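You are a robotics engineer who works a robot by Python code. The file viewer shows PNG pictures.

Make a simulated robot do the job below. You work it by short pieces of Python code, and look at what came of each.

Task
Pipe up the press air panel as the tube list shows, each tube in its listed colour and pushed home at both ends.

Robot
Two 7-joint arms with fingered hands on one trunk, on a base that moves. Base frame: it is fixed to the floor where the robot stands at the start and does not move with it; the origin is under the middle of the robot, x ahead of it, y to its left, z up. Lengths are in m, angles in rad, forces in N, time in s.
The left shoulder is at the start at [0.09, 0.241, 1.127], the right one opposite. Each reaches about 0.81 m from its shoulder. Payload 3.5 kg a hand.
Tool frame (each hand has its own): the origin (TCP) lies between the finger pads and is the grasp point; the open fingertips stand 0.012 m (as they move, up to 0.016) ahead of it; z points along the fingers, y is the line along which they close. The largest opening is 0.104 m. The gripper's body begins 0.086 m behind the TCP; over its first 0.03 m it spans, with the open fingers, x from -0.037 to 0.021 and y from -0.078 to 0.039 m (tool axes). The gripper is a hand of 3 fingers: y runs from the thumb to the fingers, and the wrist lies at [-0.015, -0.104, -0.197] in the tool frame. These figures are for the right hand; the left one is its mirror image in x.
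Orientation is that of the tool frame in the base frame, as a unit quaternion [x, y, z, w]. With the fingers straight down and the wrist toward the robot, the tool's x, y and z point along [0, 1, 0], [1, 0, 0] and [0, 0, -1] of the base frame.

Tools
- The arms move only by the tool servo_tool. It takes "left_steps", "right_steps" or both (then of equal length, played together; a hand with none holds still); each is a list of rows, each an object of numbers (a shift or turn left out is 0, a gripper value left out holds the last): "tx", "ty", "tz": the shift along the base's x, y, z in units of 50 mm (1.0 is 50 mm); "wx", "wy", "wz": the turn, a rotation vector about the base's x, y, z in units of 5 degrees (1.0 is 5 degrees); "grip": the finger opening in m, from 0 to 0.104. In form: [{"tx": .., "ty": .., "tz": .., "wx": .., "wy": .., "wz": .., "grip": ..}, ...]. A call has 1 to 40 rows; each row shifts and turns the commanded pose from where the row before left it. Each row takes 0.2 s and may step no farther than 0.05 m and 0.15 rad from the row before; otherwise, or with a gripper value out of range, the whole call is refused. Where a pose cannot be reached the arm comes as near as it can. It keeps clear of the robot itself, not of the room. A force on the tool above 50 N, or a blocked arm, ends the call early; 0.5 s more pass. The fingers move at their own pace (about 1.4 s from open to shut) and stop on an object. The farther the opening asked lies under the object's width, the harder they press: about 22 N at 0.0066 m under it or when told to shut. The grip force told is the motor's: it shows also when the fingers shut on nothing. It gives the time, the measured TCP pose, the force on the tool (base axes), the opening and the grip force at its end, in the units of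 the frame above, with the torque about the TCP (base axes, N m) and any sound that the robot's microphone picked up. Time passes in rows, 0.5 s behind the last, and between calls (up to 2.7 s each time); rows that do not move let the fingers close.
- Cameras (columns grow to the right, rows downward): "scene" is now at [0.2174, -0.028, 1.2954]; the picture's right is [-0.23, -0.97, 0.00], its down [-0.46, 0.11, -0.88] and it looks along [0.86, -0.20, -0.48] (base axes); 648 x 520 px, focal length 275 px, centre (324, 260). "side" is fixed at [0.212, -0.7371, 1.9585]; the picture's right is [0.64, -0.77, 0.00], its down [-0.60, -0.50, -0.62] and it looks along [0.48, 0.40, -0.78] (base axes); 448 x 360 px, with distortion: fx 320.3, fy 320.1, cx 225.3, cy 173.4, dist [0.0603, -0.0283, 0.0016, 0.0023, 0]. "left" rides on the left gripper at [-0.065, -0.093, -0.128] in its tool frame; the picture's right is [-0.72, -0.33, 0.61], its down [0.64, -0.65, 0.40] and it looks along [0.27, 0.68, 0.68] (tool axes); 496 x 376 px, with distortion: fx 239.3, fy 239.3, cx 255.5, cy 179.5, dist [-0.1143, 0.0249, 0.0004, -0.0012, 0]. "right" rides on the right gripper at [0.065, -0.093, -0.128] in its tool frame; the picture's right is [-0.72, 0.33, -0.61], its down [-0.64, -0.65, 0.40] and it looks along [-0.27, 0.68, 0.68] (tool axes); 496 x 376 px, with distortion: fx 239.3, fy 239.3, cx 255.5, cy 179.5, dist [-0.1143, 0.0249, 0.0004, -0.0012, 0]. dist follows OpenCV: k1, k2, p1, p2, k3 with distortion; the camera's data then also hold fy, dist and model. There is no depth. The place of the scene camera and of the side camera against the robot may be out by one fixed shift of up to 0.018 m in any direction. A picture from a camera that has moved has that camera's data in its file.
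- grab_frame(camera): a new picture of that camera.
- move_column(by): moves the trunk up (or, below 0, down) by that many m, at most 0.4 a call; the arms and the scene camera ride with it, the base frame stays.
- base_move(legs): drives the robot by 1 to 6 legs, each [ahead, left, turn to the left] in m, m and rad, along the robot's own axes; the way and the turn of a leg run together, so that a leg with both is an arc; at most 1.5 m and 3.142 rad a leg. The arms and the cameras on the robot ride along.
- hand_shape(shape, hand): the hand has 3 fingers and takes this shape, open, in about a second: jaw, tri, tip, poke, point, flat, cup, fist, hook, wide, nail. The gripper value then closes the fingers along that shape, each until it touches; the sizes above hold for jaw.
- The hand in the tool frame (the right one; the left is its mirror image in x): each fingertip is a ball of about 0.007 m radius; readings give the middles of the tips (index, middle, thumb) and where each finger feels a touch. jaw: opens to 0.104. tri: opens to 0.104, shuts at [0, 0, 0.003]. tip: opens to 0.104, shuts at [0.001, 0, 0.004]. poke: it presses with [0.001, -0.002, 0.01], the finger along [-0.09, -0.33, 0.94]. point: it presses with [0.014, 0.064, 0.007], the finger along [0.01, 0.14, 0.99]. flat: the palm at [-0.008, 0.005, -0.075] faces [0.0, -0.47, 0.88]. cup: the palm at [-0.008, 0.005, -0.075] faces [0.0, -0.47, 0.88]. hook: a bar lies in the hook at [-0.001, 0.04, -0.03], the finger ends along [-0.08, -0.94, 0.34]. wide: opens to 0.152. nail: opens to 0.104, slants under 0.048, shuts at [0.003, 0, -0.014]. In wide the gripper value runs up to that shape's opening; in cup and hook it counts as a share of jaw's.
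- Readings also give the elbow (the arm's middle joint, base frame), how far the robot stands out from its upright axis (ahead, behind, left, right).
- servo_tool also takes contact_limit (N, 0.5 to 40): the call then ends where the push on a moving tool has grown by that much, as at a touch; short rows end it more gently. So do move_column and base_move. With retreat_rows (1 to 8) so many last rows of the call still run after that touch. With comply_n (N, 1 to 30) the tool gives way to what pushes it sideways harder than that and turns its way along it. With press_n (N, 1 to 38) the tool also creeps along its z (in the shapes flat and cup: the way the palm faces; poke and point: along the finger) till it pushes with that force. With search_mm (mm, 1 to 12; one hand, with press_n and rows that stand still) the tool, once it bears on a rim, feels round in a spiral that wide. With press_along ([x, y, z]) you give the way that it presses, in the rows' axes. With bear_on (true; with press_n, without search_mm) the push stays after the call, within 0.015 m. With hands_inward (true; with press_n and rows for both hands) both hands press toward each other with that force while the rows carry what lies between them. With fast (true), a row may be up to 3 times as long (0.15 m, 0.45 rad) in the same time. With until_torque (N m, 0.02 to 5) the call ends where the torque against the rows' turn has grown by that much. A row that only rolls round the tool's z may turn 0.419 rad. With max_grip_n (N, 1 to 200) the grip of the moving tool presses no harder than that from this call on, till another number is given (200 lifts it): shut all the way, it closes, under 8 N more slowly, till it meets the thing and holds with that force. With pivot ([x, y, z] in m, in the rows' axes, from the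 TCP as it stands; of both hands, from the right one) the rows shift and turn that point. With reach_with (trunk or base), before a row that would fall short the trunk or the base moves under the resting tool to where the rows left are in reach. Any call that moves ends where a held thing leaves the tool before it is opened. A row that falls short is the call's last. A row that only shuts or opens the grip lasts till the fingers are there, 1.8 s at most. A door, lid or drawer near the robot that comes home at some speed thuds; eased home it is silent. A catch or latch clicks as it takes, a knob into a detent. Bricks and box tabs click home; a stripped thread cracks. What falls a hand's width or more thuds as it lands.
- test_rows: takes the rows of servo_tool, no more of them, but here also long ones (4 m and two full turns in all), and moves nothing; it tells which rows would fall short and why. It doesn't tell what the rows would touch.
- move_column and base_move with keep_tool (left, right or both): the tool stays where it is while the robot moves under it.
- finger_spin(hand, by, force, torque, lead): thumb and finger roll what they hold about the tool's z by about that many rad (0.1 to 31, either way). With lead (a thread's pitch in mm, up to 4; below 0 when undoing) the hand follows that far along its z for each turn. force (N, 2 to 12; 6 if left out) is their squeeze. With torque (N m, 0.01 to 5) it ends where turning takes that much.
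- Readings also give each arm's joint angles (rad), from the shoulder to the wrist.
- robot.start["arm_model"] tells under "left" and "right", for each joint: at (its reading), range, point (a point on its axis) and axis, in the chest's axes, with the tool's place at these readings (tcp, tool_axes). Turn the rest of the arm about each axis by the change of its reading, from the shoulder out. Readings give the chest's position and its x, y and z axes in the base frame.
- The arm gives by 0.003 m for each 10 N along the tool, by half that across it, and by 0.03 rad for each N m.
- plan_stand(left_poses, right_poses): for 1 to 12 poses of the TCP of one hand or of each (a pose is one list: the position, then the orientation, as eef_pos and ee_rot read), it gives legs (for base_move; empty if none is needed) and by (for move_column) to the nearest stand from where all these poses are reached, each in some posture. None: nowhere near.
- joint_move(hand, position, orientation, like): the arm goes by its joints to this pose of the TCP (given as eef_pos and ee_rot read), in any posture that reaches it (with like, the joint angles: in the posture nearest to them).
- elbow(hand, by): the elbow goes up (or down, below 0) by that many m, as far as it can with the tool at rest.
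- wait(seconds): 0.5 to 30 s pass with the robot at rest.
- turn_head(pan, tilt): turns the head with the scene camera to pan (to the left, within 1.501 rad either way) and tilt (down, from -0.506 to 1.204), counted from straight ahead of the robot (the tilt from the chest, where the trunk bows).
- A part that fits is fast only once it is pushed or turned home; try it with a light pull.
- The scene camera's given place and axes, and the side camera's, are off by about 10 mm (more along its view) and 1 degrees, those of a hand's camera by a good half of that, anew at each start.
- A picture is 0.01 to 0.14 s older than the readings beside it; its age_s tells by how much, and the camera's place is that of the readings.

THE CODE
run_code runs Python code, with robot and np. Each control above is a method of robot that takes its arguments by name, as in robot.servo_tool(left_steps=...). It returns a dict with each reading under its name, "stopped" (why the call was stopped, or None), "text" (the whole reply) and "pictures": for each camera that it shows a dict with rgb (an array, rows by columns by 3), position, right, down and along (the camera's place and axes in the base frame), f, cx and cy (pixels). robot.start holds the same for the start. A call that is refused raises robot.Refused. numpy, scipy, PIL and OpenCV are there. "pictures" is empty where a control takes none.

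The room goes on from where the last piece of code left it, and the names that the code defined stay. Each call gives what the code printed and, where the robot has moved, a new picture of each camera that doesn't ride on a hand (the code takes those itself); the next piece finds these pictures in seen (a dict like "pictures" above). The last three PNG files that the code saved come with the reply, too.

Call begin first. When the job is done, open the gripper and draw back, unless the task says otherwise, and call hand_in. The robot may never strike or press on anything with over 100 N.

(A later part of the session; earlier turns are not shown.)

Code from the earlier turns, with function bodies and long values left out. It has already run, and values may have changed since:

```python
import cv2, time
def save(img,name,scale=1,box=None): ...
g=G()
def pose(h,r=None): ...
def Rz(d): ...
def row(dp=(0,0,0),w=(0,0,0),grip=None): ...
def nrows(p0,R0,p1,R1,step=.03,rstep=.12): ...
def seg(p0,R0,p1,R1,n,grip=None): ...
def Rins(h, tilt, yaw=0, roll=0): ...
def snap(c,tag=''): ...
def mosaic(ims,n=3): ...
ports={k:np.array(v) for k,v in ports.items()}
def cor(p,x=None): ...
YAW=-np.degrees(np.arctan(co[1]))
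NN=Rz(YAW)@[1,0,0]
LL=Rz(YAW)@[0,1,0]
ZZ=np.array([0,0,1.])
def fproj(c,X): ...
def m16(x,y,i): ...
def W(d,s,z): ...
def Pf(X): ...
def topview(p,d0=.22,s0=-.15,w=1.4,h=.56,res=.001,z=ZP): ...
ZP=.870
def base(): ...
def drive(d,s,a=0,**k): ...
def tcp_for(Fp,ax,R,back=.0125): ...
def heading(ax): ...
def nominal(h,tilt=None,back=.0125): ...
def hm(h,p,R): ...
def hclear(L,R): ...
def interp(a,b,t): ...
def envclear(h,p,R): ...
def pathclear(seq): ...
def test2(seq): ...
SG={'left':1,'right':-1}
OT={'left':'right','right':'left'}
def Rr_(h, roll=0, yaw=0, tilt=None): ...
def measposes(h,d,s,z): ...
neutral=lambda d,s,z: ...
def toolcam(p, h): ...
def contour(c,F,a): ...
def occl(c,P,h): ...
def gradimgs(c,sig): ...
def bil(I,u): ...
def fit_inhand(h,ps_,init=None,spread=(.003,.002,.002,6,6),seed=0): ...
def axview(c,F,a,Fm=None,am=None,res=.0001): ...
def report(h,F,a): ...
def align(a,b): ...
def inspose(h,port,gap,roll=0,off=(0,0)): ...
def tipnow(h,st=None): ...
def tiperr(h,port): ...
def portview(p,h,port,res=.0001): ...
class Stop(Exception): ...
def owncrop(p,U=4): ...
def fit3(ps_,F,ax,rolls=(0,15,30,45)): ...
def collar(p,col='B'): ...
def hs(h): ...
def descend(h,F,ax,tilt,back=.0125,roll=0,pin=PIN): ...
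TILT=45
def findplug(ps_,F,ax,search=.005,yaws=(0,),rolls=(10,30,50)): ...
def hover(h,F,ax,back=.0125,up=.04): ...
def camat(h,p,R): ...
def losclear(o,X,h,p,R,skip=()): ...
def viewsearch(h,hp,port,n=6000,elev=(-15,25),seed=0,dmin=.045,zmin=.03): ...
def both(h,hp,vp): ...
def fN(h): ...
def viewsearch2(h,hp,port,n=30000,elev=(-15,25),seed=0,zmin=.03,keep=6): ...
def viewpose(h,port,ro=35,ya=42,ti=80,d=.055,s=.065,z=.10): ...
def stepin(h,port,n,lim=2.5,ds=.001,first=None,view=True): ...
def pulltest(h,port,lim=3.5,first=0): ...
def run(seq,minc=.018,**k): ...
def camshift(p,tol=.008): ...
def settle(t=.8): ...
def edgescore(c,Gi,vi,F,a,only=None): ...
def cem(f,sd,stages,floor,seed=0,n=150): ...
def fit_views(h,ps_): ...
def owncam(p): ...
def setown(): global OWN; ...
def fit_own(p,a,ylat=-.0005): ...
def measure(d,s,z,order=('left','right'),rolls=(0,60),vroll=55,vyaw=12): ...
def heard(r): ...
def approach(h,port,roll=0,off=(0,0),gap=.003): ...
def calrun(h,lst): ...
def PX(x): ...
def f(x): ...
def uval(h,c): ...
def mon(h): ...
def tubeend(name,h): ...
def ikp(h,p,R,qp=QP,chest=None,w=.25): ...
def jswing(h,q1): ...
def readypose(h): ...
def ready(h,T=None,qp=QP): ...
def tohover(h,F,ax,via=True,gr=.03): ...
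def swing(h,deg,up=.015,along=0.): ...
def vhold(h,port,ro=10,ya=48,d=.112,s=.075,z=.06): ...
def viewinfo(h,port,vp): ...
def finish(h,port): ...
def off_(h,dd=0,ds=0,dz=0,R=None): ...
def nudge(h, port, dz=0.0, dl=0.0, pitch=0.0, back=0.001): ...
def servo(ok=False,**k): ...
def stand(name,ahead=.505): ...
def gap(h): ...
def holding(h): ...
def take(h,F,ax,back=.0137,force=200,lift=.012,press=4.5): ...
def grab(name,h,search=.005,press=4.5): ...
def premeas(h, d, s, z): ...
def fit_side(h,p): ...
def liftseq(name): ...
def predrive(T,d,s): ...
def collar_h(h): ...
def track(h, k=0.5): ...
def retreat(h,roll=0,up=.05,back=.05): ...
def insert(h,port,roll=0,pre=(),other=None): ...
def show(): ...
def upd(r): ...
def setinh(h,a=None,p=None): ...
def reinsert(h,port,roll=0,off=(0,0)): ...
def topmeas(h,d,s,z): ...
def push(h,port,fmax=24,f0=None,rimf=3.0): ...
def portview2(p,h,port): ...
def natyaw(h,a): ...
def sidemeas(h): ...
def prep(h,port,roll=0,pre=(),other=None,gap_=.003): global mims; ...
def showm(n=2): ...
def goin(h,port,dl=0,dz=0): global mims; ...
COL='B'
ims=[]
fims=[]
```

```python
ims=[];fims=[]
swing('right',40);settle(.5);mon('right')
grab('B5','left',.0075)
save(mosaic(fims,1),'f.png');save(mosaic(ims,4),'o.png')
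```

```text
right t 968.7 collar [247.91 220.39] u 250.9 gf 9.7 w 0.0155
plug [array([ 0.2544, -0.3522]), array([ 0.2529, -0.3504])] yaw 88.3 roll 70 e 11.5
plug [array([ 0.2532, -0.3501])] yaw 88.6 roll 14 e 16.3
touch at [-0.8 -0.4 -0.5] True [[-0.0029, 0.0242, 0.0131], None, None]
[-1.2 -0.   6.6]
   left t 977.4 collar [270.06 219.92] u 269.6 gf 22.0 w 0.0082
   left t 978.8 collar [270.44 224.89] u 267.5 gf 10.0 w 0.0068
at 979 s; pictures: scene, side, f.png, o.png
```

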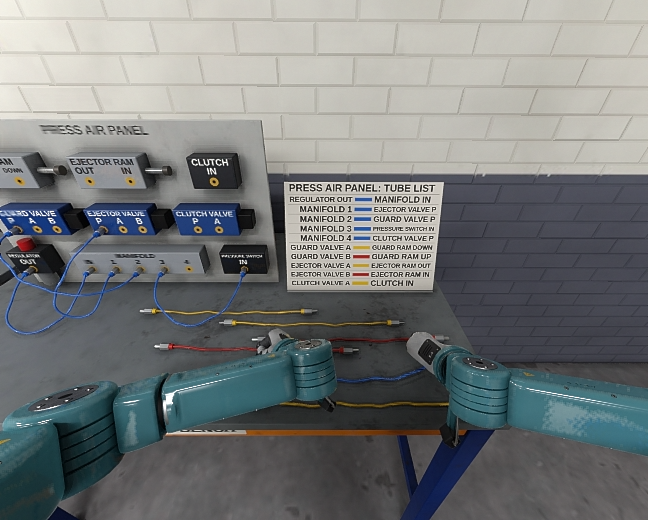

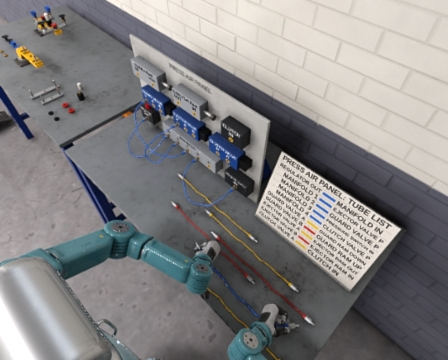

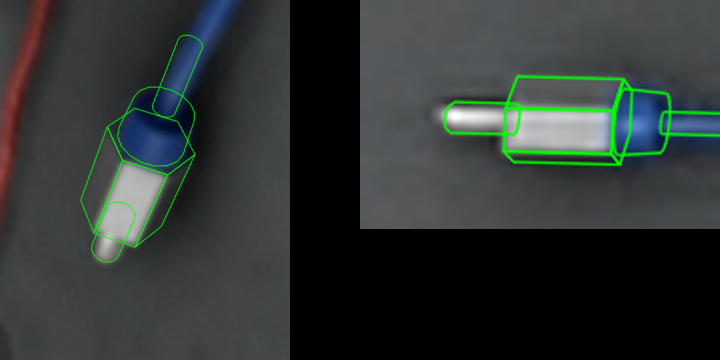

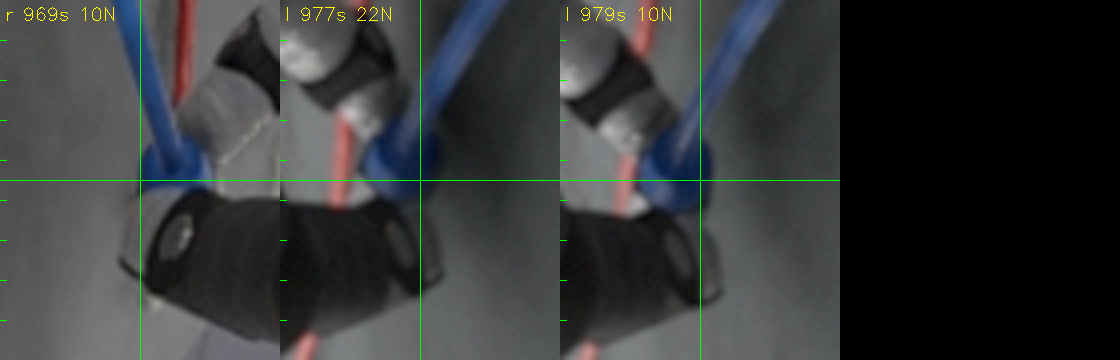

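```python
ims=[];mims=[]
b=base();L,R=premeas('left',b[0]-.56,b[1]-.055,1.02)
seq=liftseq('B5')[:1]+[((L[0]+LL*.035-ZZ*.03+NN*.02,Rr_('left',0,-15)),(R[0]-LL*.06-NN*.02,Rr_('right',0,-5))),(L,R)]
print(pathclear(seq),test2(seq))
for s_ in seq:
    run([s_],step=.025,rstep=.13);mon('left');mon('right')
sidemeas('left');showm();save(mosaic(ims,4),'o.png')
```

```text
[[0.111 0.212 0.007 0.33 ]
 [0.107 0.208 0.086 0.214]
 [0.046 0.189 0.146 0.156]] every row is in reach
left  (9 rows)
   left t 980.2 collar [267.   225.21] u 263.9 gf 9.8 w 0.0063
   right t 980.2 collar None u None gf 11.6 w 0.0149
Traceback (most recent call last):
  File "code113", line 6, in <module>
    run([s_],step=.025,rstep=.13);mon('left');mon('right')
    ~~~^^^^^^^^^^^^^^^^^^^^^^^^^^
  File "code57", line 6, in run
    for s_ in seq:go2(*s_,**k)
                  ~~~^^^^^^^^^
  File "code27", line 7, in go2
    r=servo(**{a:b[i:i+40] for a,b in rows.items()},**k)
  File "code79", line 10, in servo
    raise Stop(r['stopped'])
Stop: stopped in row 1 (right hand): the held thing left the tool; the commanded pose is now the measured one
at 981 s; pictures: scene, side
```

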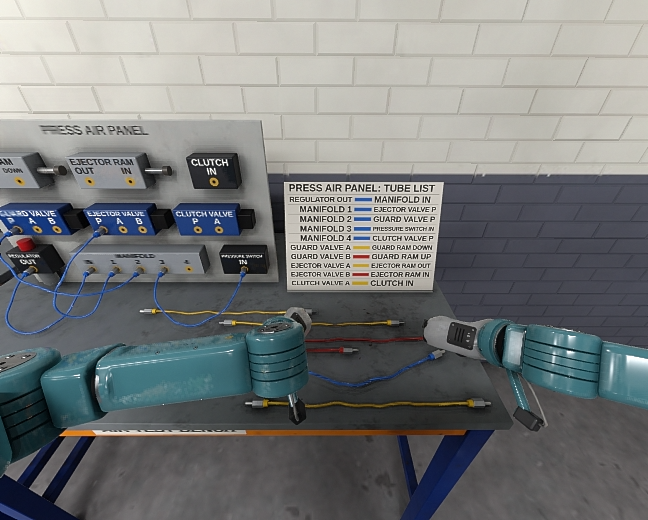

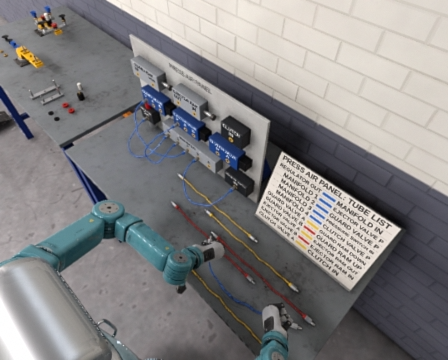

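```python
g.mishaps.append('fifth blue tube: right plug slipped from the pinch once and fell ~9 cm onto the bench')
print(g.last['text'][-900:])
servo(right_steps=[row(grip=.03)]);settle(.5)
ps=snap('scene');mon('left')
save(topview(ps,.25,-.62,.40,.24,.0004),'t.png')
save(snap('right')['rgb'],'r.png',2)
```

```text
0.247, 0.89, -0.099, 0.369]
right_ft_force: [-0.3, 0.6, 0.0]
right_moment: [0.0, -0.03, -0.02]
right_gripper_width: 0.0002
right_grip_force: 14.1
right_shape: tip
right_fingertips: [[0.0008, 0.005, 0.0037], [-0.0088, -0.0037, -0.0481], [0.0001, -0.0058, 0.0022]]
right_joint angles: [1.258, 1.103, -1.524, 2.182, 0.351, -0.794, 0.131]
right_elbow: [0.1974, -0.9536, 1.1643]
left joints allow a turn about the tool's z of: [3.142, -1.745]
right joints allow a turn about the tool's z of: [3.142, -4.014]
trunk travel left (down, up): [-0.325, 0.429]
robot x, y, heading: [0.0476, -0.4338, -0.095]
stands out: [0.543, 0.24, 0.395, 0.56]
chest position: [0.0825, -0.4421, 1.2302]
chest axes: [[0.9892, -0.0992, -0.1082], [0.0998, 0.995, 0.0001], [0.1077, -0.0109, 0.9941]]
head pan, tilt: [0.0, 0.6]
stopped in row 1 (right hand): the held thing left the tool; the commanded pose is now the measured one
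   left t 983.0 collar [266.78 225.25] u 263.7 gf 10.4 w 0.0063
at 983 s; pictures: scene, side, t.png, r.png
```

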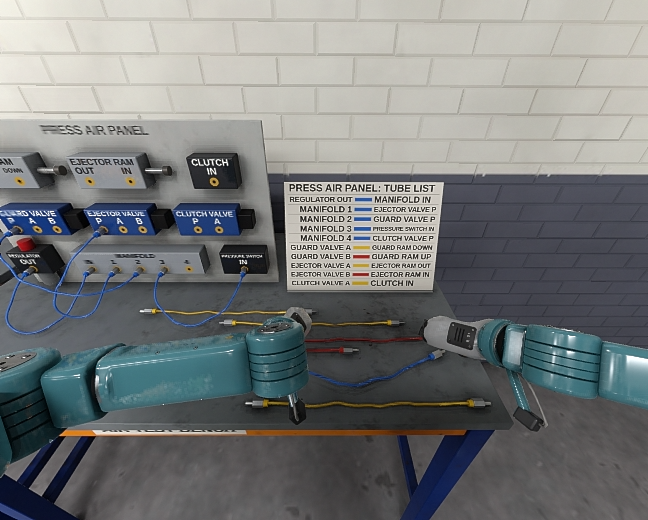

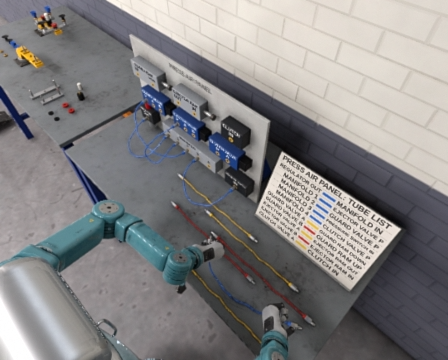

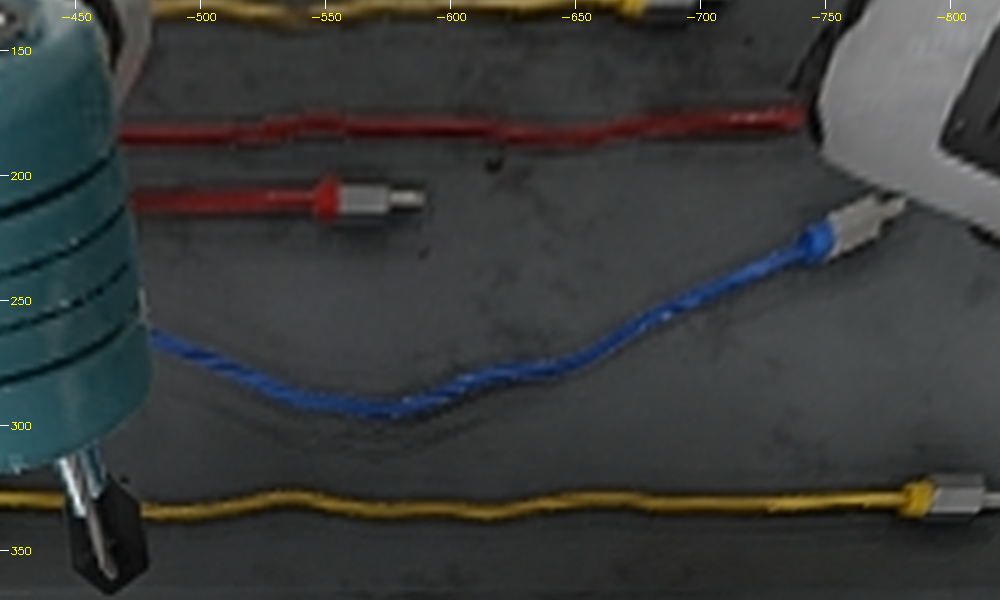

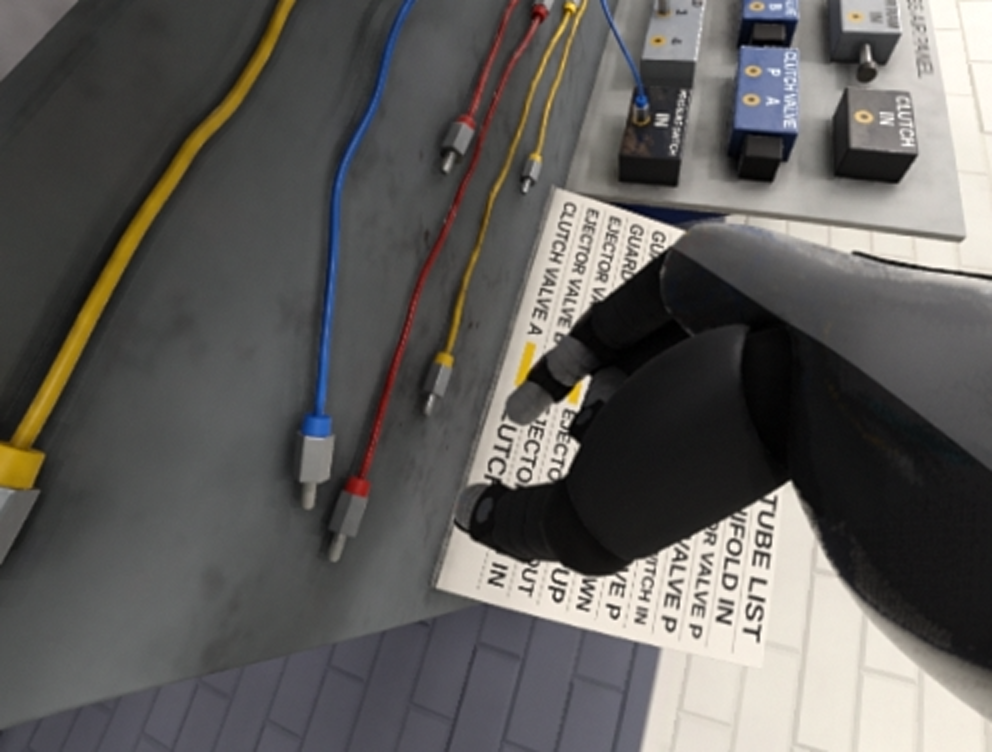

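```python
ims=[];fims=[]
ax=Rz(YAW-68.7)@np.array([1.,0,0]);F=W(.2195,-.763,ZP)+ax*.0103
tohover('right',F,ax,via=False);ph=snap('right')
F,ax,im=findplug([ph,ps],F,ax,.0075,yaws=(-5,0,5));fims.append(im)
save(mosaic(fims,1),'f.png');mon('left')
```

```text
plug [array([ 0.2169, -0.7683]), array([ 0.2146, -0.7704])] yaw -66.3 roll 55 e 11.1
   left t 985.2 collar [266.76 225.12] u 263.7 gf 9.9 w 0.0063
at 985 s; pictures: scene, side, f.png
```

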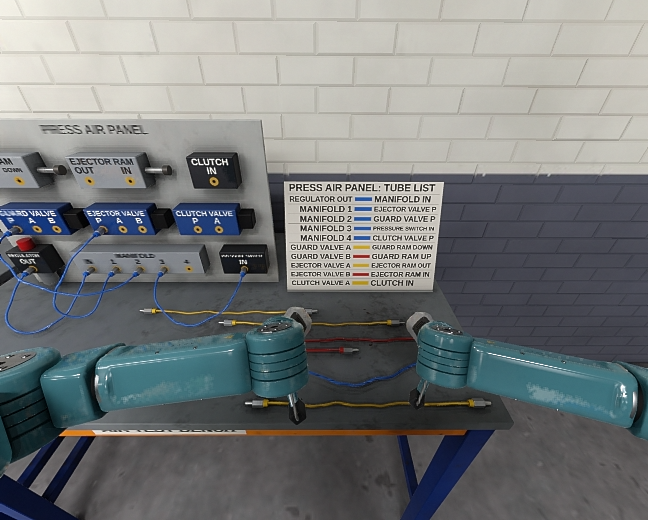

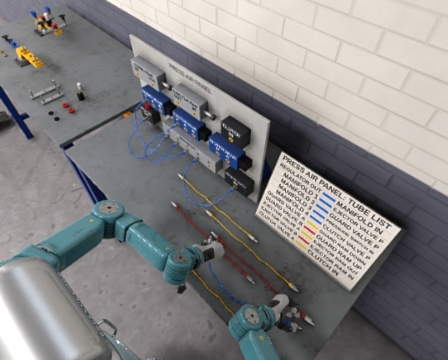

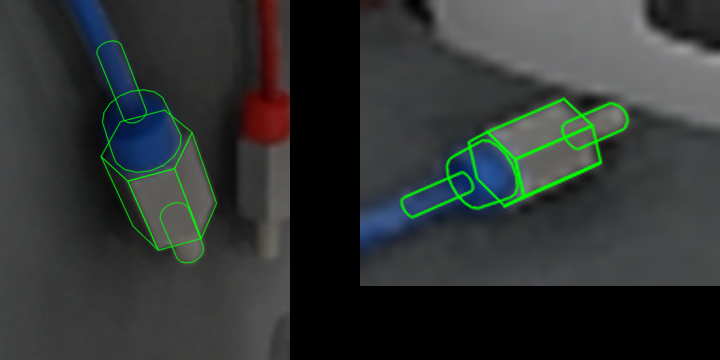

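```python
def take(h,F,ax,back=.0137,force=200,lift=.012,press=6.5,roll=2):
    R=Rins(h,TILT,heading(ax),-SG[h]*roll);pg=tcp_for(F,ax,R,back)
    p0,R0=pose(h);mid=np.r_[pg[:2],pg[2]+.025]
    n=nrows(p0,R0,mid,R,.012,.08)
    servo(**{h+'_steps':seg(p0,R0,mid,R,n)+[row([0,0,-.007])]*2+[row()]})
    e=pg+[0,0,.011]-pose(h)[0]
    r=servo(**{h+'_steps':[row(e*[.6,.6,1])]+[row([0,0,-.0033])]*3+[row([0,0,-.001])]*8},contact_limit=2.5)
    dz=pose(h)[0][2]-pg[2]
    print('touch at',((pose(h)[0]-pg)*1000).round(1),bool(r['stopped']),r.get(h+'_touch'))
    if dz>.0025 or not r['stopped']: raise Stop('touch height unexpected')
    r=servo(**{h+'_steps':[row()]*4},press_n=press,press_along=[0,0,-1]);print('pressed',fN(h),r.get(h+'_touch'),r[h+'_fingertips'])
    r=servo(**{h+'_steps':[row(grip=0.),row(),row(),row()]},max_grip_n=force);print(fN(h),r.get(h+'_touch'),r[h+'_fingertips']);mon(h)
    r=servo(**{h+'_steps':[row([0,0,.002])]*2+[row([0,0,(lift-.004)/2])]*2+[row()]});g.own[h]=mon(h);print(r.get(h+'_touch'),r[h+'_fingertips'])
    if not holding(h): raise Stop('no plug in hand')
ims=[]
take('right',F,ax)
save(mosaic(ims,4),'o.png')
```

```text
touch at [ 0.8  0.8 -0.9] True [None, None, [0.0026, -0.0259, 0.0122]]
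pressed [0.  1.1 4.9] [None, None, [0.002, -0.0257, 0.0122]] [[0.0004, 0.0222, 0.0039], [-0.0099, -0.003, -0.0467], [-0.001, -0.0228, 0.0031]]
[-0.3  0.4  5.4] [[0.0003, 0.0085, 0.0062], None, [-0.0011, -0.0092, 0.0022]] [[0.0011, 0.0102, 0.0047], [-0.0087, -0.0026, -0.0532], [-0.001, -0.015, 0.003]]
   right t 991.4 collar [249.39 219.95] u 252.1 gf 22.1 w 0.0059
   right t 992.6 collar [248.78 221.34] u 252.2 gf 9.9 w 0.0073
[[0.0015, 0.0054, 0.0041], None, [-0.0006, -0.0092, 0.003]] [[0.0019, 0.0093, 0.0042], [-0.0088, -0.0022, -0.0589], [-0.0005, -0.0151, 0.0025]]
at 993 s; pictures: scene, side, o.png
```

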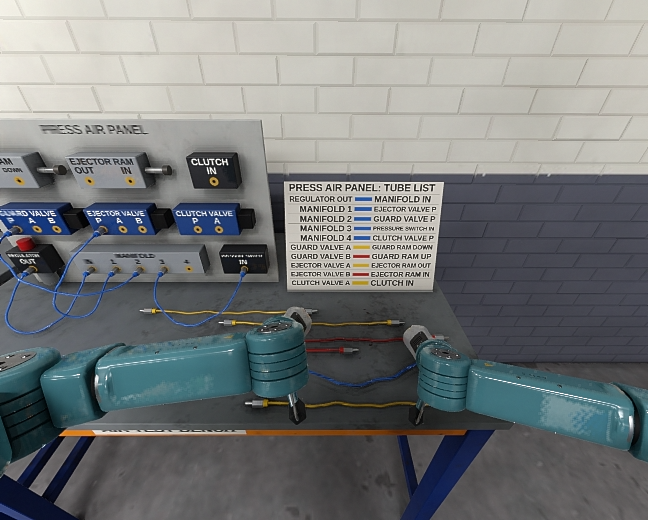

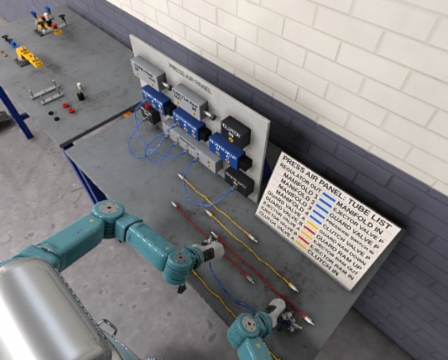

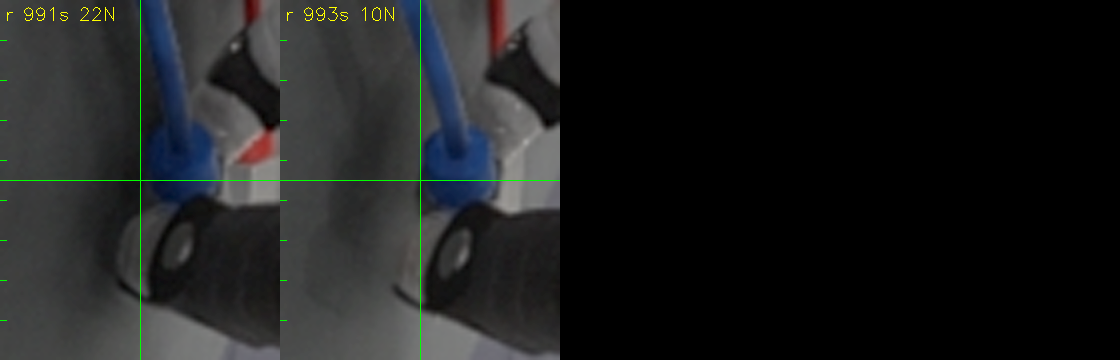

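```python
def seat(h):
    # height of the plug axis above the line between the two fingertips, mm, from the touch points
    t=g.st.get(h+'_touch');ft=np.array(g.st[h+'_fingertips']);u=nominal(h)[2]
    if not t or t[0] is None or t[2] is None: return None
    a=(np.array(t[0])+np.array(t[2]))/2-(ft[0]+ft[2])/2
    return round(float(a@u)*1000*2.5,1)
def uu(h):
    p=snap(h);c=collar(p,COL);g.lastown[h]=p
    return (None if c is None else float(uval(h,c))),c
g.lastown={}
ULIM={'right':250.3,'left':273.5}
def runm(seq,n=3,step=.025,rstep=.13,lim=None):
    lim=lim or ULIM
    pc=pathclear(seq);t=test2(seq)
    if not t.startswith('every'): raise Stop(t)
    for L,R in seq:
        L0,R0=pose('left'),pose('right');L=L or L0;R=R or R0
        for k in range(1,n+1):
            run([(interp(L0,L,k/n),interp(R0,R,k/n))],step=step,rstep=rstep)
            o=[]
            for h in('left','right'):
                if g.st[h+'_grip_force']<2: continue
                u,c=uu(h);o.append((h[0],u,seat(h)))
                if u is None or (u-lim[h])*SG[h]>0: print(o);raise Stop('creep '+h)
            print(o,end=' ')
        print()
b=base();L,R=premeas('left',b[0]-.56,b[1]-.055,1.02)
seq=liftseq('B5')[:1]+[((L[0]+LL*.035-ZZ*.03+NN*.02,Rr_('left',0,-15)),(R[0]-LL*.06-NN*.02,Rr_('right',0,-5))),(L,R)]
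runm(seq[:1],4)
```

```text
[('l', 263.6, 0.4), ('r', 252.6, -0.4)] [('l', 263.5, 0.0), ('r', 252.2, -0.1)] right off by 0.0036 0.003
[('l', 263.7, -0.2), ('r', 251.8, 0.2)] [('l', 263.2, -0.5), ('r', 252.5, -0.1)]
at 996 s; pictures: scene, side
```

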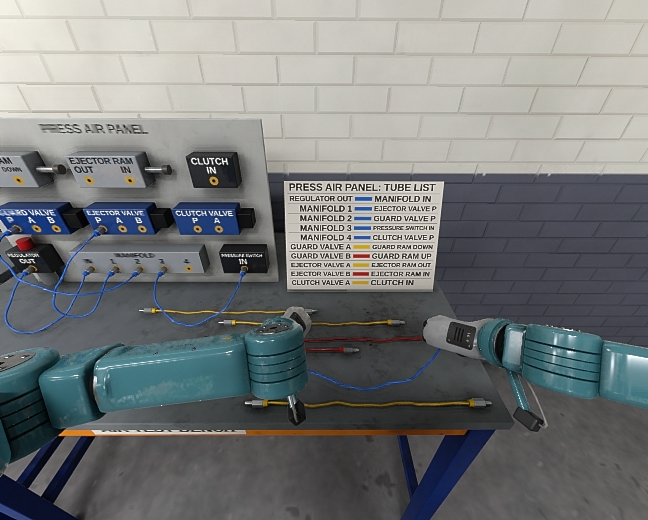

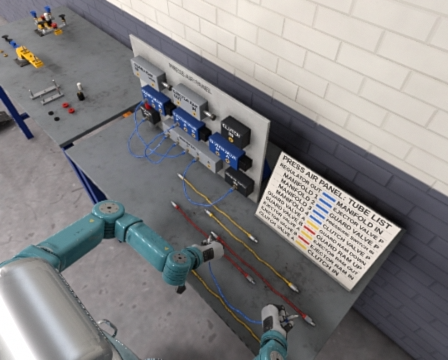

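```python
ims=[];mims=[]
runm(seq[1:],3)
sidemeas('left');mon('right');showm();save(mosaic(ims,4),'o.png')
```

```text
[('l', 263.7, -0.8), ('r', 253.0, -0.1)] [('l', 263.3, -1.8), ('r', 252.5, 1.7)] [('l', 263.7, -0.8), ('r', 252.8, 0.3)] 
[('l', 264.1, 0.5), ('r', 253.2, 1.1)] [('l', 263.9, -1.6), ('r', 253.7, -0.6)] [('l', 263.7, -1.2), ('r', 253.7, 1.6)] 
left tip vs nominal (fwd,left,up) mm [ 4.9 -0.   2.8] yaw 0.0 pitch up 1.8
   left t 1002.1 collar [266.68 224.04] u 264.2 gf 9.7 w 0.0066
ylat -0.6 left tip vs nominal (fwd,left,up) mm [6.5 0.9 3.2] yaw 2.3 pitch up 1.8
   right t 1002.1 collar [250.05 221.93] u 253.8 gf 9.5 w 0.0073
at 1002 s; pictures: scene, side, m.png, o.png
```

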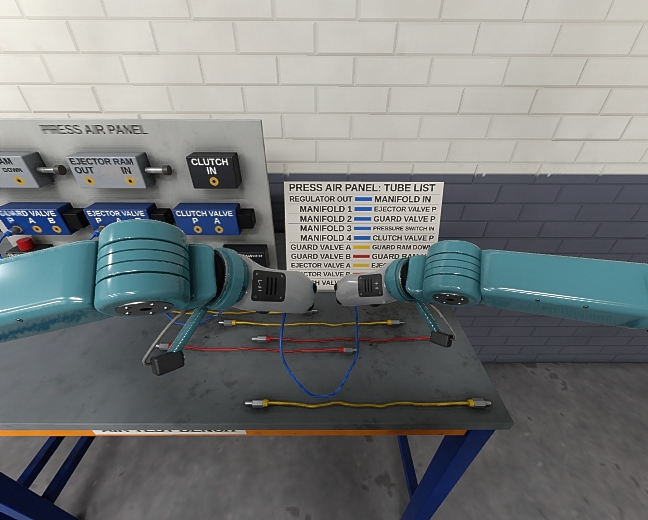

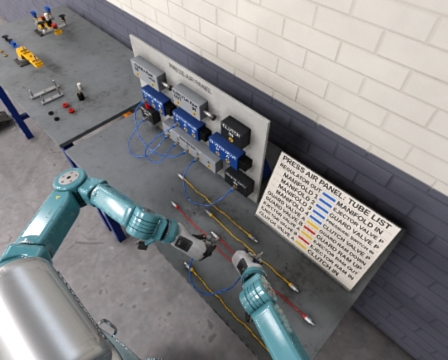

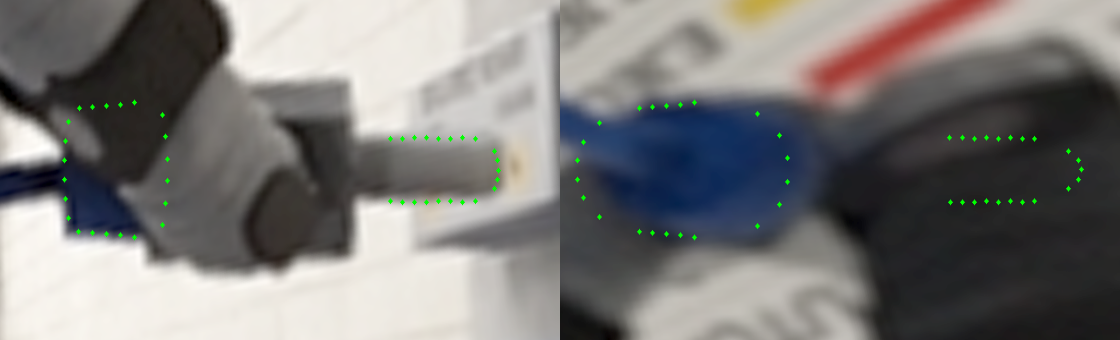

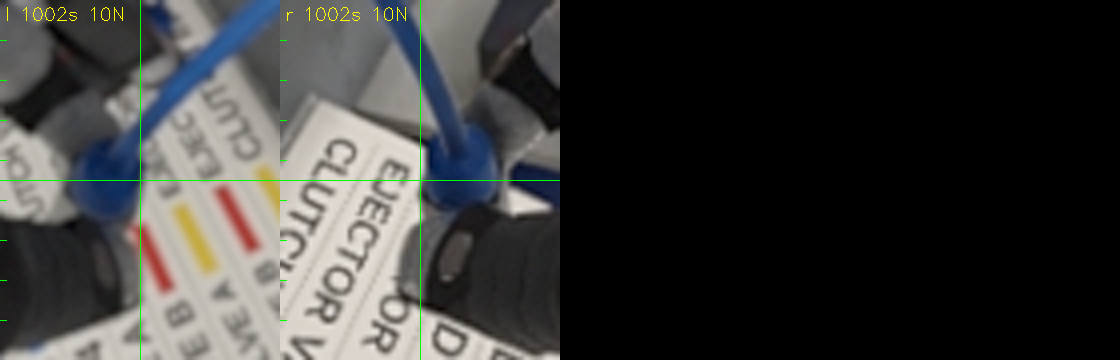

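```python
mims=[]
T=((W(.15,-.135,1.06),Rr_('left',0,0)),(W(.14,-.30,1.05),Rr_('right',0,0)))
Tp=predrive(T,.655,-.18);print(Pf(Tp[0][0]),Pf(Tp[1][0]))
runm([Tp],2)
drive(.655,-.18)
print(uu('left'),uu('right'),Pf(pose('left')[0]),Pf(pose('right')[0]))
```

```text
[ 0.2544 -0.4697  1.06  ] [ 0.2444 -0.6347  1.05  ]
[('l', 264.2, -1.9), ('r', 254.3, 0.2)] [('l', 263.8, -0.9), ('r', 253.2, 1.7)] 
base [ 0.6583 -0.1904  0.3607]
(263.9, array([266.38, 224.02])) (253.6, array([249.92, 221.74])) [ 0.1471 -0.1419  1.0603] [ 0.1387 -0.3071  1.0515]
at 1007 s; pictures: scene, side
```

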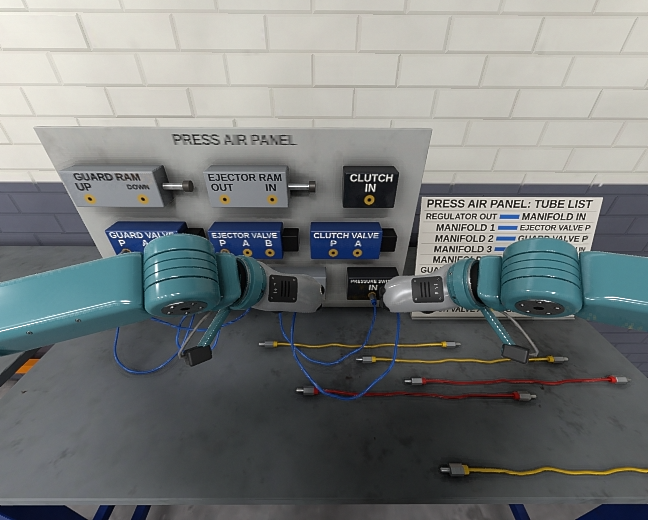

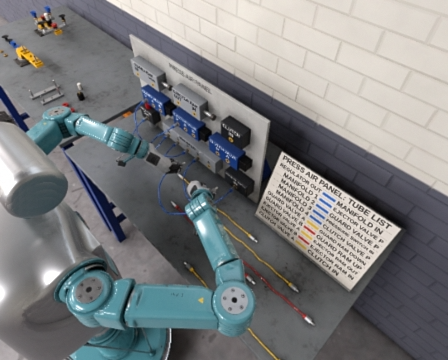

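```python
mims=[]
runm([((W(.09,-.15,.98),Rr_('left',0,0)),(W(.11,-.305,1.01),Rr_('right',0,0)))],2)
prep('left','M4',0);print(uu('right'))
```

```text
[('l', 264.5, -2.4), ('r', 253.2, 1.1)] [('l', 264.0, -0.7), ('r', 253.8, 0.8)] 
[[0.067 0.038 0.07  0.182]] every row is in reach
left  (2 rows)
   left t 1011.2 collar [266.66 223.52] u 264.4 gf 9.9 w 0.0066
ylat -0.5 left tip vs nominal (fwd,left,up) mm [6.5 0.7 2.9] yaw 2.3 pitch up 1.8
approach err [-0.2 -0.1 -0.6] [0.3 0.6 0.4] [-0.1 -0. ]
F [-0.   0.2 -0.3] (array([ 2.5, -0.7,  0.6]), array([-0.1, -0. ]))
(253.2, array([249.95, 221.  ]))
at 1015 s; pictures: scene, side, m.png
```

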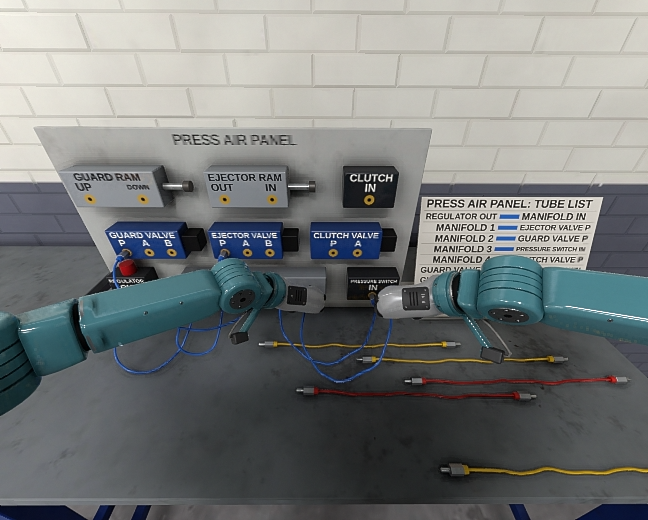

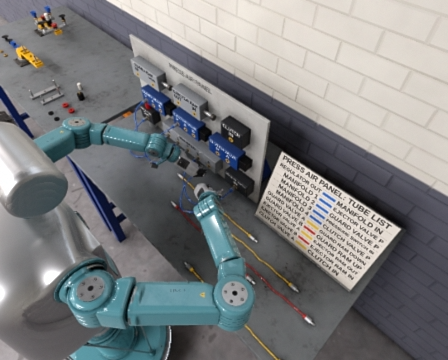

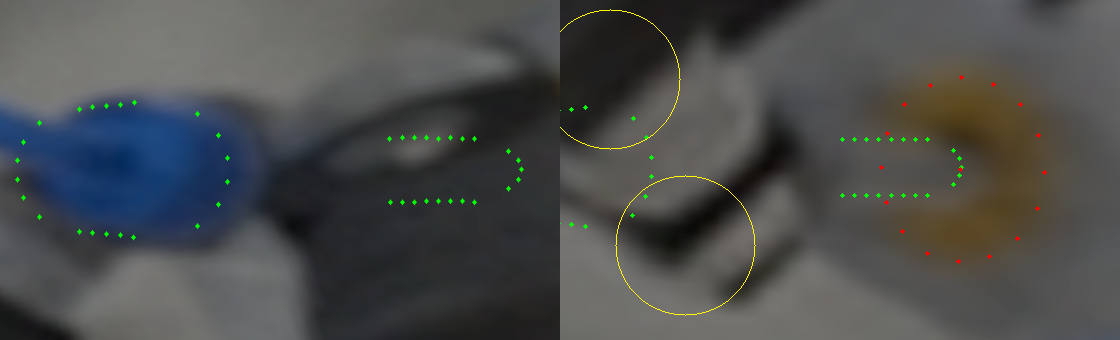

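```python
def look(h,port,dl=0,dz=0,dn=0):
    servo(**{h+'_steps':[row(ZZ*dz/1000+LL*dl/1000+NN*dn/1000),row()]});settle(.5);g.pv=snap(OT[h]);mims.append(portview2(g.pv,h,port));print(fN(h),tiperr(h,port))
mims=[];look('left','M4',2,.4,0);look('left','M4',0,0,1.2);showm()
c=cor(g.pv);print(Pf(c['position']))
```

```text
[-0.2  0.1 -0.1] (array([2.4, 3.3, 0.3]), array([-0.1, -0. ]))
[ 0.1  0.  -0.2] (array([0.6, 2.1, 1.2]), array([-0.1, -0. ]))
[ 0.2398 -0.3944  1.0526]
at 1017 s; pictures: scene, side, m.png
```

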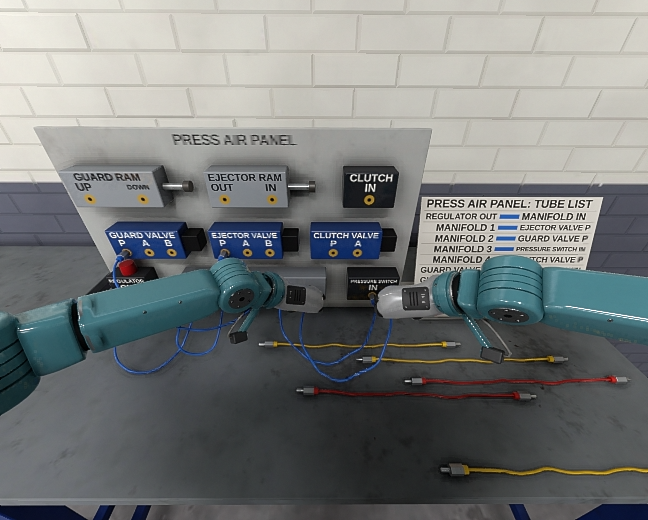

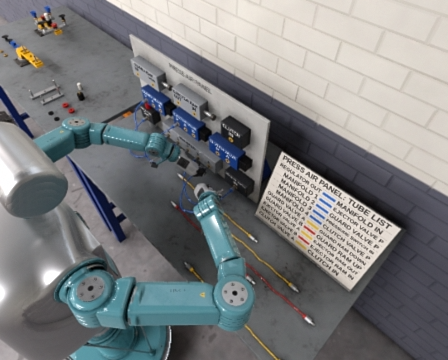

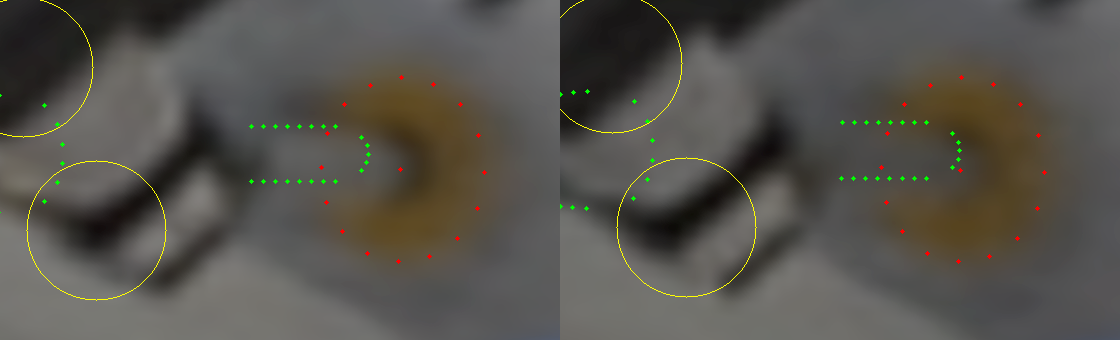

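```python
goin('left','M4');print(uu('right'))
```

```text
[0.7 2.4 1.2] [-0.3  0.2  0.4] 10;  [-0.7  1.9  1.1] [ 0.1 -0.1 -0.5] 10;  [-3.   0.8  0.2] [ 0.8 -0.4  0.2] 10;  [-4.3  0.3  0.2] [ 1.3  0.1 -0.3] 10;  [-6.8  2.8  1.1] [ 4.2  0.9 -0.3] 22;
RIDING UP 0.0177
slip
Traceback (most recent call last):
  File "code122", line 1, in <module>
    goin('left','M4');print(uu('right'))
    ~~~~^^^^^^^^^^^^^
  File "code108", line 15, in goin
    settle(.5);mims.append(portview2(snap(OT[h]),h,port));showm();raise Stop(res)
                                                                  ^^^^^^^^^^^^^^^
Stop: slip
at 1023 s; pictures: scene, side, m.png
```

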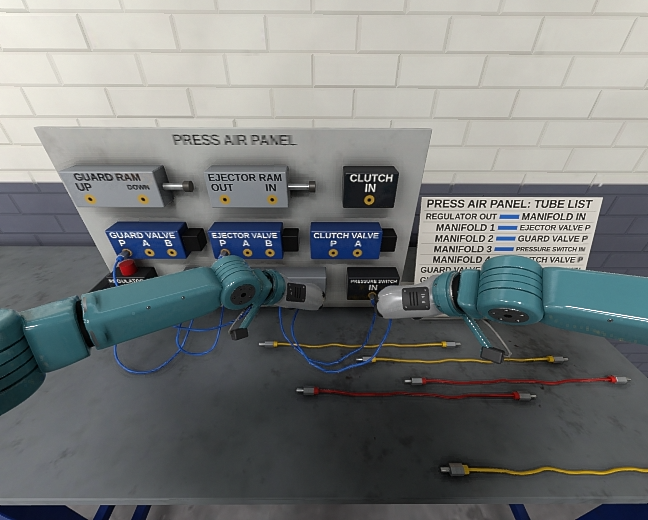

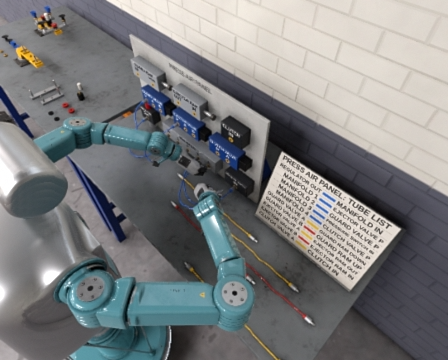

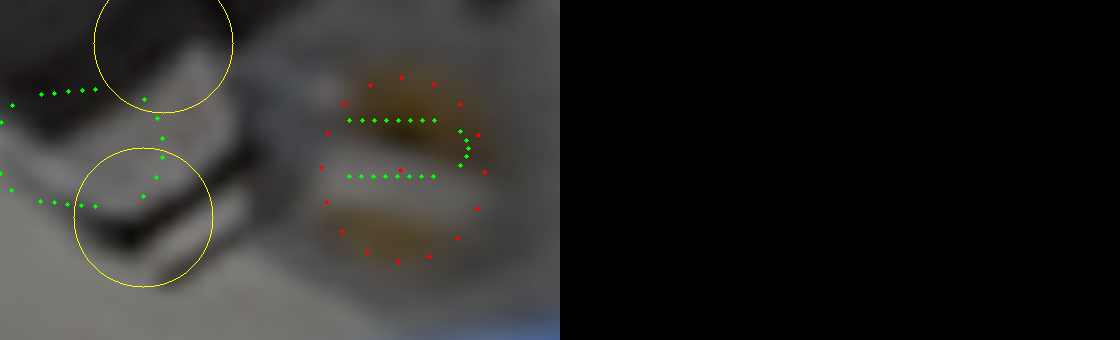

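```python
print(g.st['left_fingertips'],g.st['left_touch'],g.st['left_grip_force'],fN('left'),Pf(pose('left')[0]))
pr=snap('right');pl=snap('left')
c=cor(pr);u=fproj(c,np.array([ports['M4']-NN*.02]))[0].astype(int)
save(np.hstack([cv2.resize(pr['rgb'][u[1]-45:u[1]+45,u[0]-45:u[0]+45],None,fx=7,fy=7,interpolation=cv2.INTER_CUBIC),cv2.resize(pl['rgb'][170:260,220:310],None,fx=7,fy=7,interpolation=cv2.INTER_CUBIC)]),'m.png')
save(pl['rgb'],'l.png',2)
```

```text
[[-0.0035, 0.0076, 0.0029], [0.0089, -0.0019, -0.0592], [0.0118, -0.01, 0.0012]] [[-0.0005, 0.0055, 0.0033], None, [0.0083, -0.0072, 0.0006]] 22.1 [ 3.6  0.6 -0.5] [ 0.0274 -0.1446  0.9449]
at 1023 s; pictures: m.png, l.png
```

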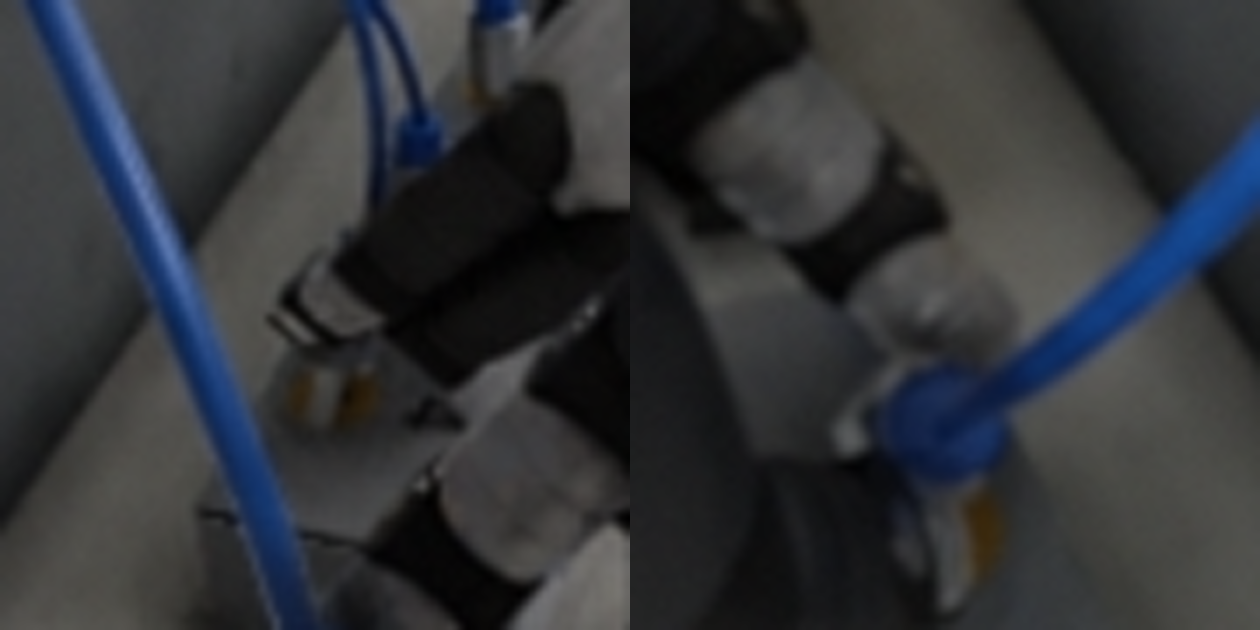

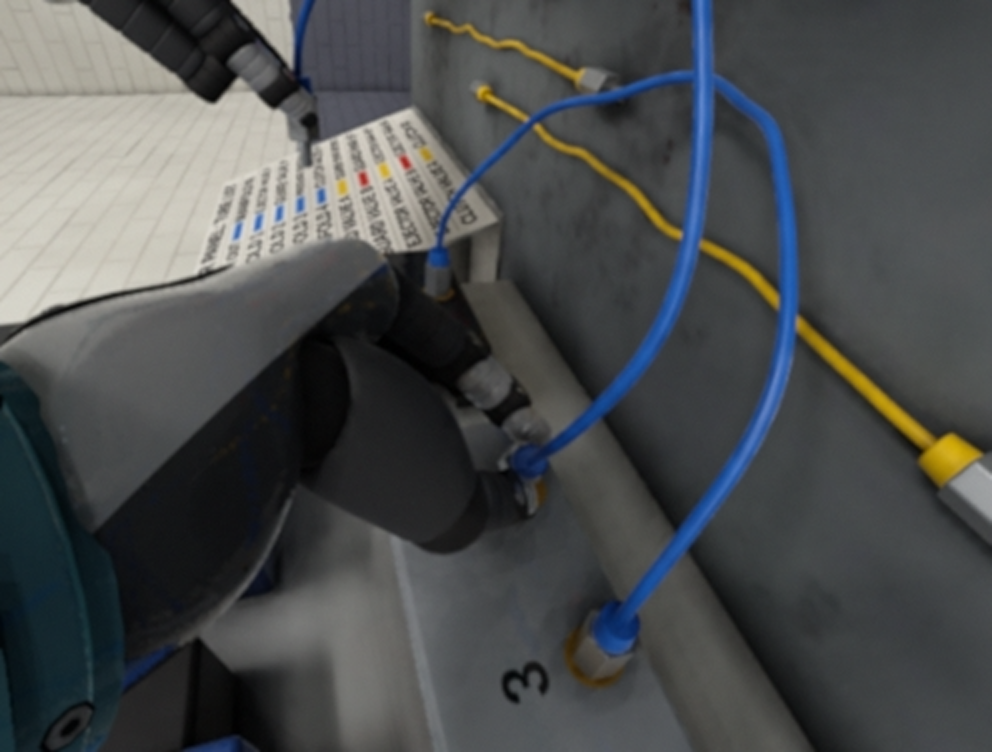

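```python
g.mishaps.append('M4 plug swung aside in the pinch at the port rim (4 N)')
for i in range(3):
    r=servo(ok=True,left_steps=[row(-NN*.003),row(-NN*.003*(i>0))]);print(r['stopped'],r['left_fingertips'],r['left_touch'],r['left_grip_force'],fN('left'))
ims=[];mon('left');save(mosaic(ims,2),'o.png')
```

```text
None [[0.0005, 0.0115, 0.0045], [0.0089, -0.0019, -0.0592], [-0.0011, -0.0133, 0.0034]] [[-0.0002, 0.0076, 0.0041], None, [-0.0002, -0.0081, 0.0025]] 10.1 [ 0.6 -0.3 -0.1]
None [[-0.0022, 0.0116, 0.0041], [0.0089, -0.0019, -0.0592], [0.0036, -0.0121, 0.0031]] [[-0.0018, 0.0076, 0.0047], None, [0.0036, -0.0079, 0.0036]] 9.9 [0.3 0.8 0.5]
None [[-0.0018, 0.0117, 0.0039], [0.0089, -0.0019, -0.0592], [0.0067, -0.0133, 0.0032]] [[-0.0012, 0.0074, 0.0041], None, [0.0041, -0.0091, 0.0028]] 9.4 [-0.3  0.  -0.7]
   left t 1025.0 collar [268.18 221.56] u 266.9 gf 9.4 w 0.0075
at 1025 s; pictures: scene, side, o.png
```

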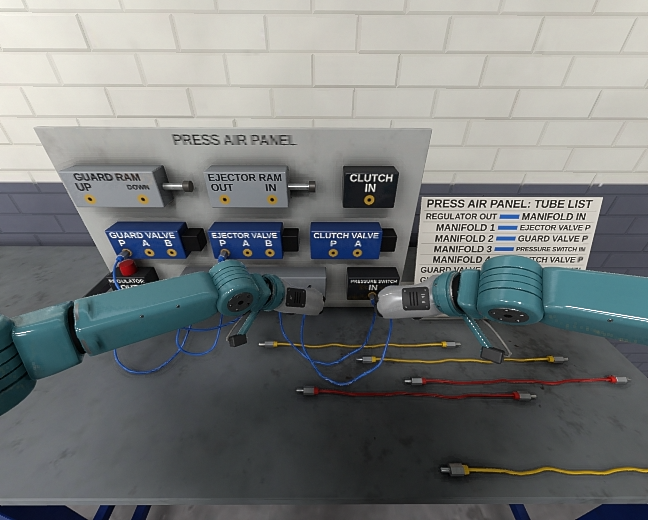

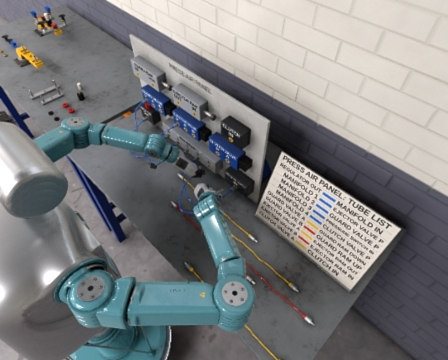

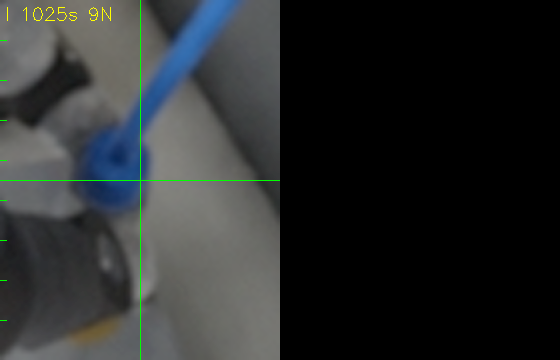

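```python
for i in range(6):
    r=servo(ok=True,left_steps=[row(-NN*.002*(i<3))]);print(r['time'],r['left_fingertips'][0],r['left_fingertips'][2],r['left_grip_force'],r['left_gripper_width'],uu('left'),r['right_fingertips'][0],r['right_fingertips'][2])
pr=snap('right');save(portview2(pr,'left','M4'),'m.png')
```

```text
1025.6 [-0.0018, 0.0117, 0.0039] [0.0068, -0.0127, 0.0025] 9.8 0.0072 (265.6, array([267.42, 222.64])) [0.001, 0.0098, 0.005] [-0.0018, -0.015, 0.0031]
1026.4 [-0.0018, 0.0117, 0.0039] [0.0079, -0.0116, 0.0018] 9.9 0.0067 (264.5, array([266.82, 223.66])) [0.001, 0.0098, 0.005] [-0.0018, -0.015, 0.0031]
1026.8 [-0.0018, 0.0117, 0.0039] [0.0079, -0.0116, 0.0018] 10.0 0.0067 (264.4, array([266.78, 223.66])) [0.001, 0.0098, 0.005] [-0.0018, -0.015, 0.0031]
1027.1 [-0.0018, 0.0117, 0.0039] [0.0079, -0.0116, 0.0018] 9.7 0.0067 (264.4, array([266.8, 223.8])) [0.001, 0.0098, 0.005] [-0.0018, -0.015, 0.0031]
1027.4 [-0.0018, 0.0117, 0.0039] [0.0079, -0.0116, 0.0018] 9.9 0.0067 (264.4, array([266.81, 223.73])) [0.001, 0.0098, 0.005] [-0.0018, -0.015, 0.0031]
1027.7 [-0.0018, 0.0117, 0.0039] [0.0079, -0.0116, 0.0018] 10.1 0.0067 (264.4, array([266.82, 223.75])) [0.001, 0.0098, 0.005] [-0.0018, -0.015, 0.0031]
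at 1028 s; pictures: scene, side, m.png
```

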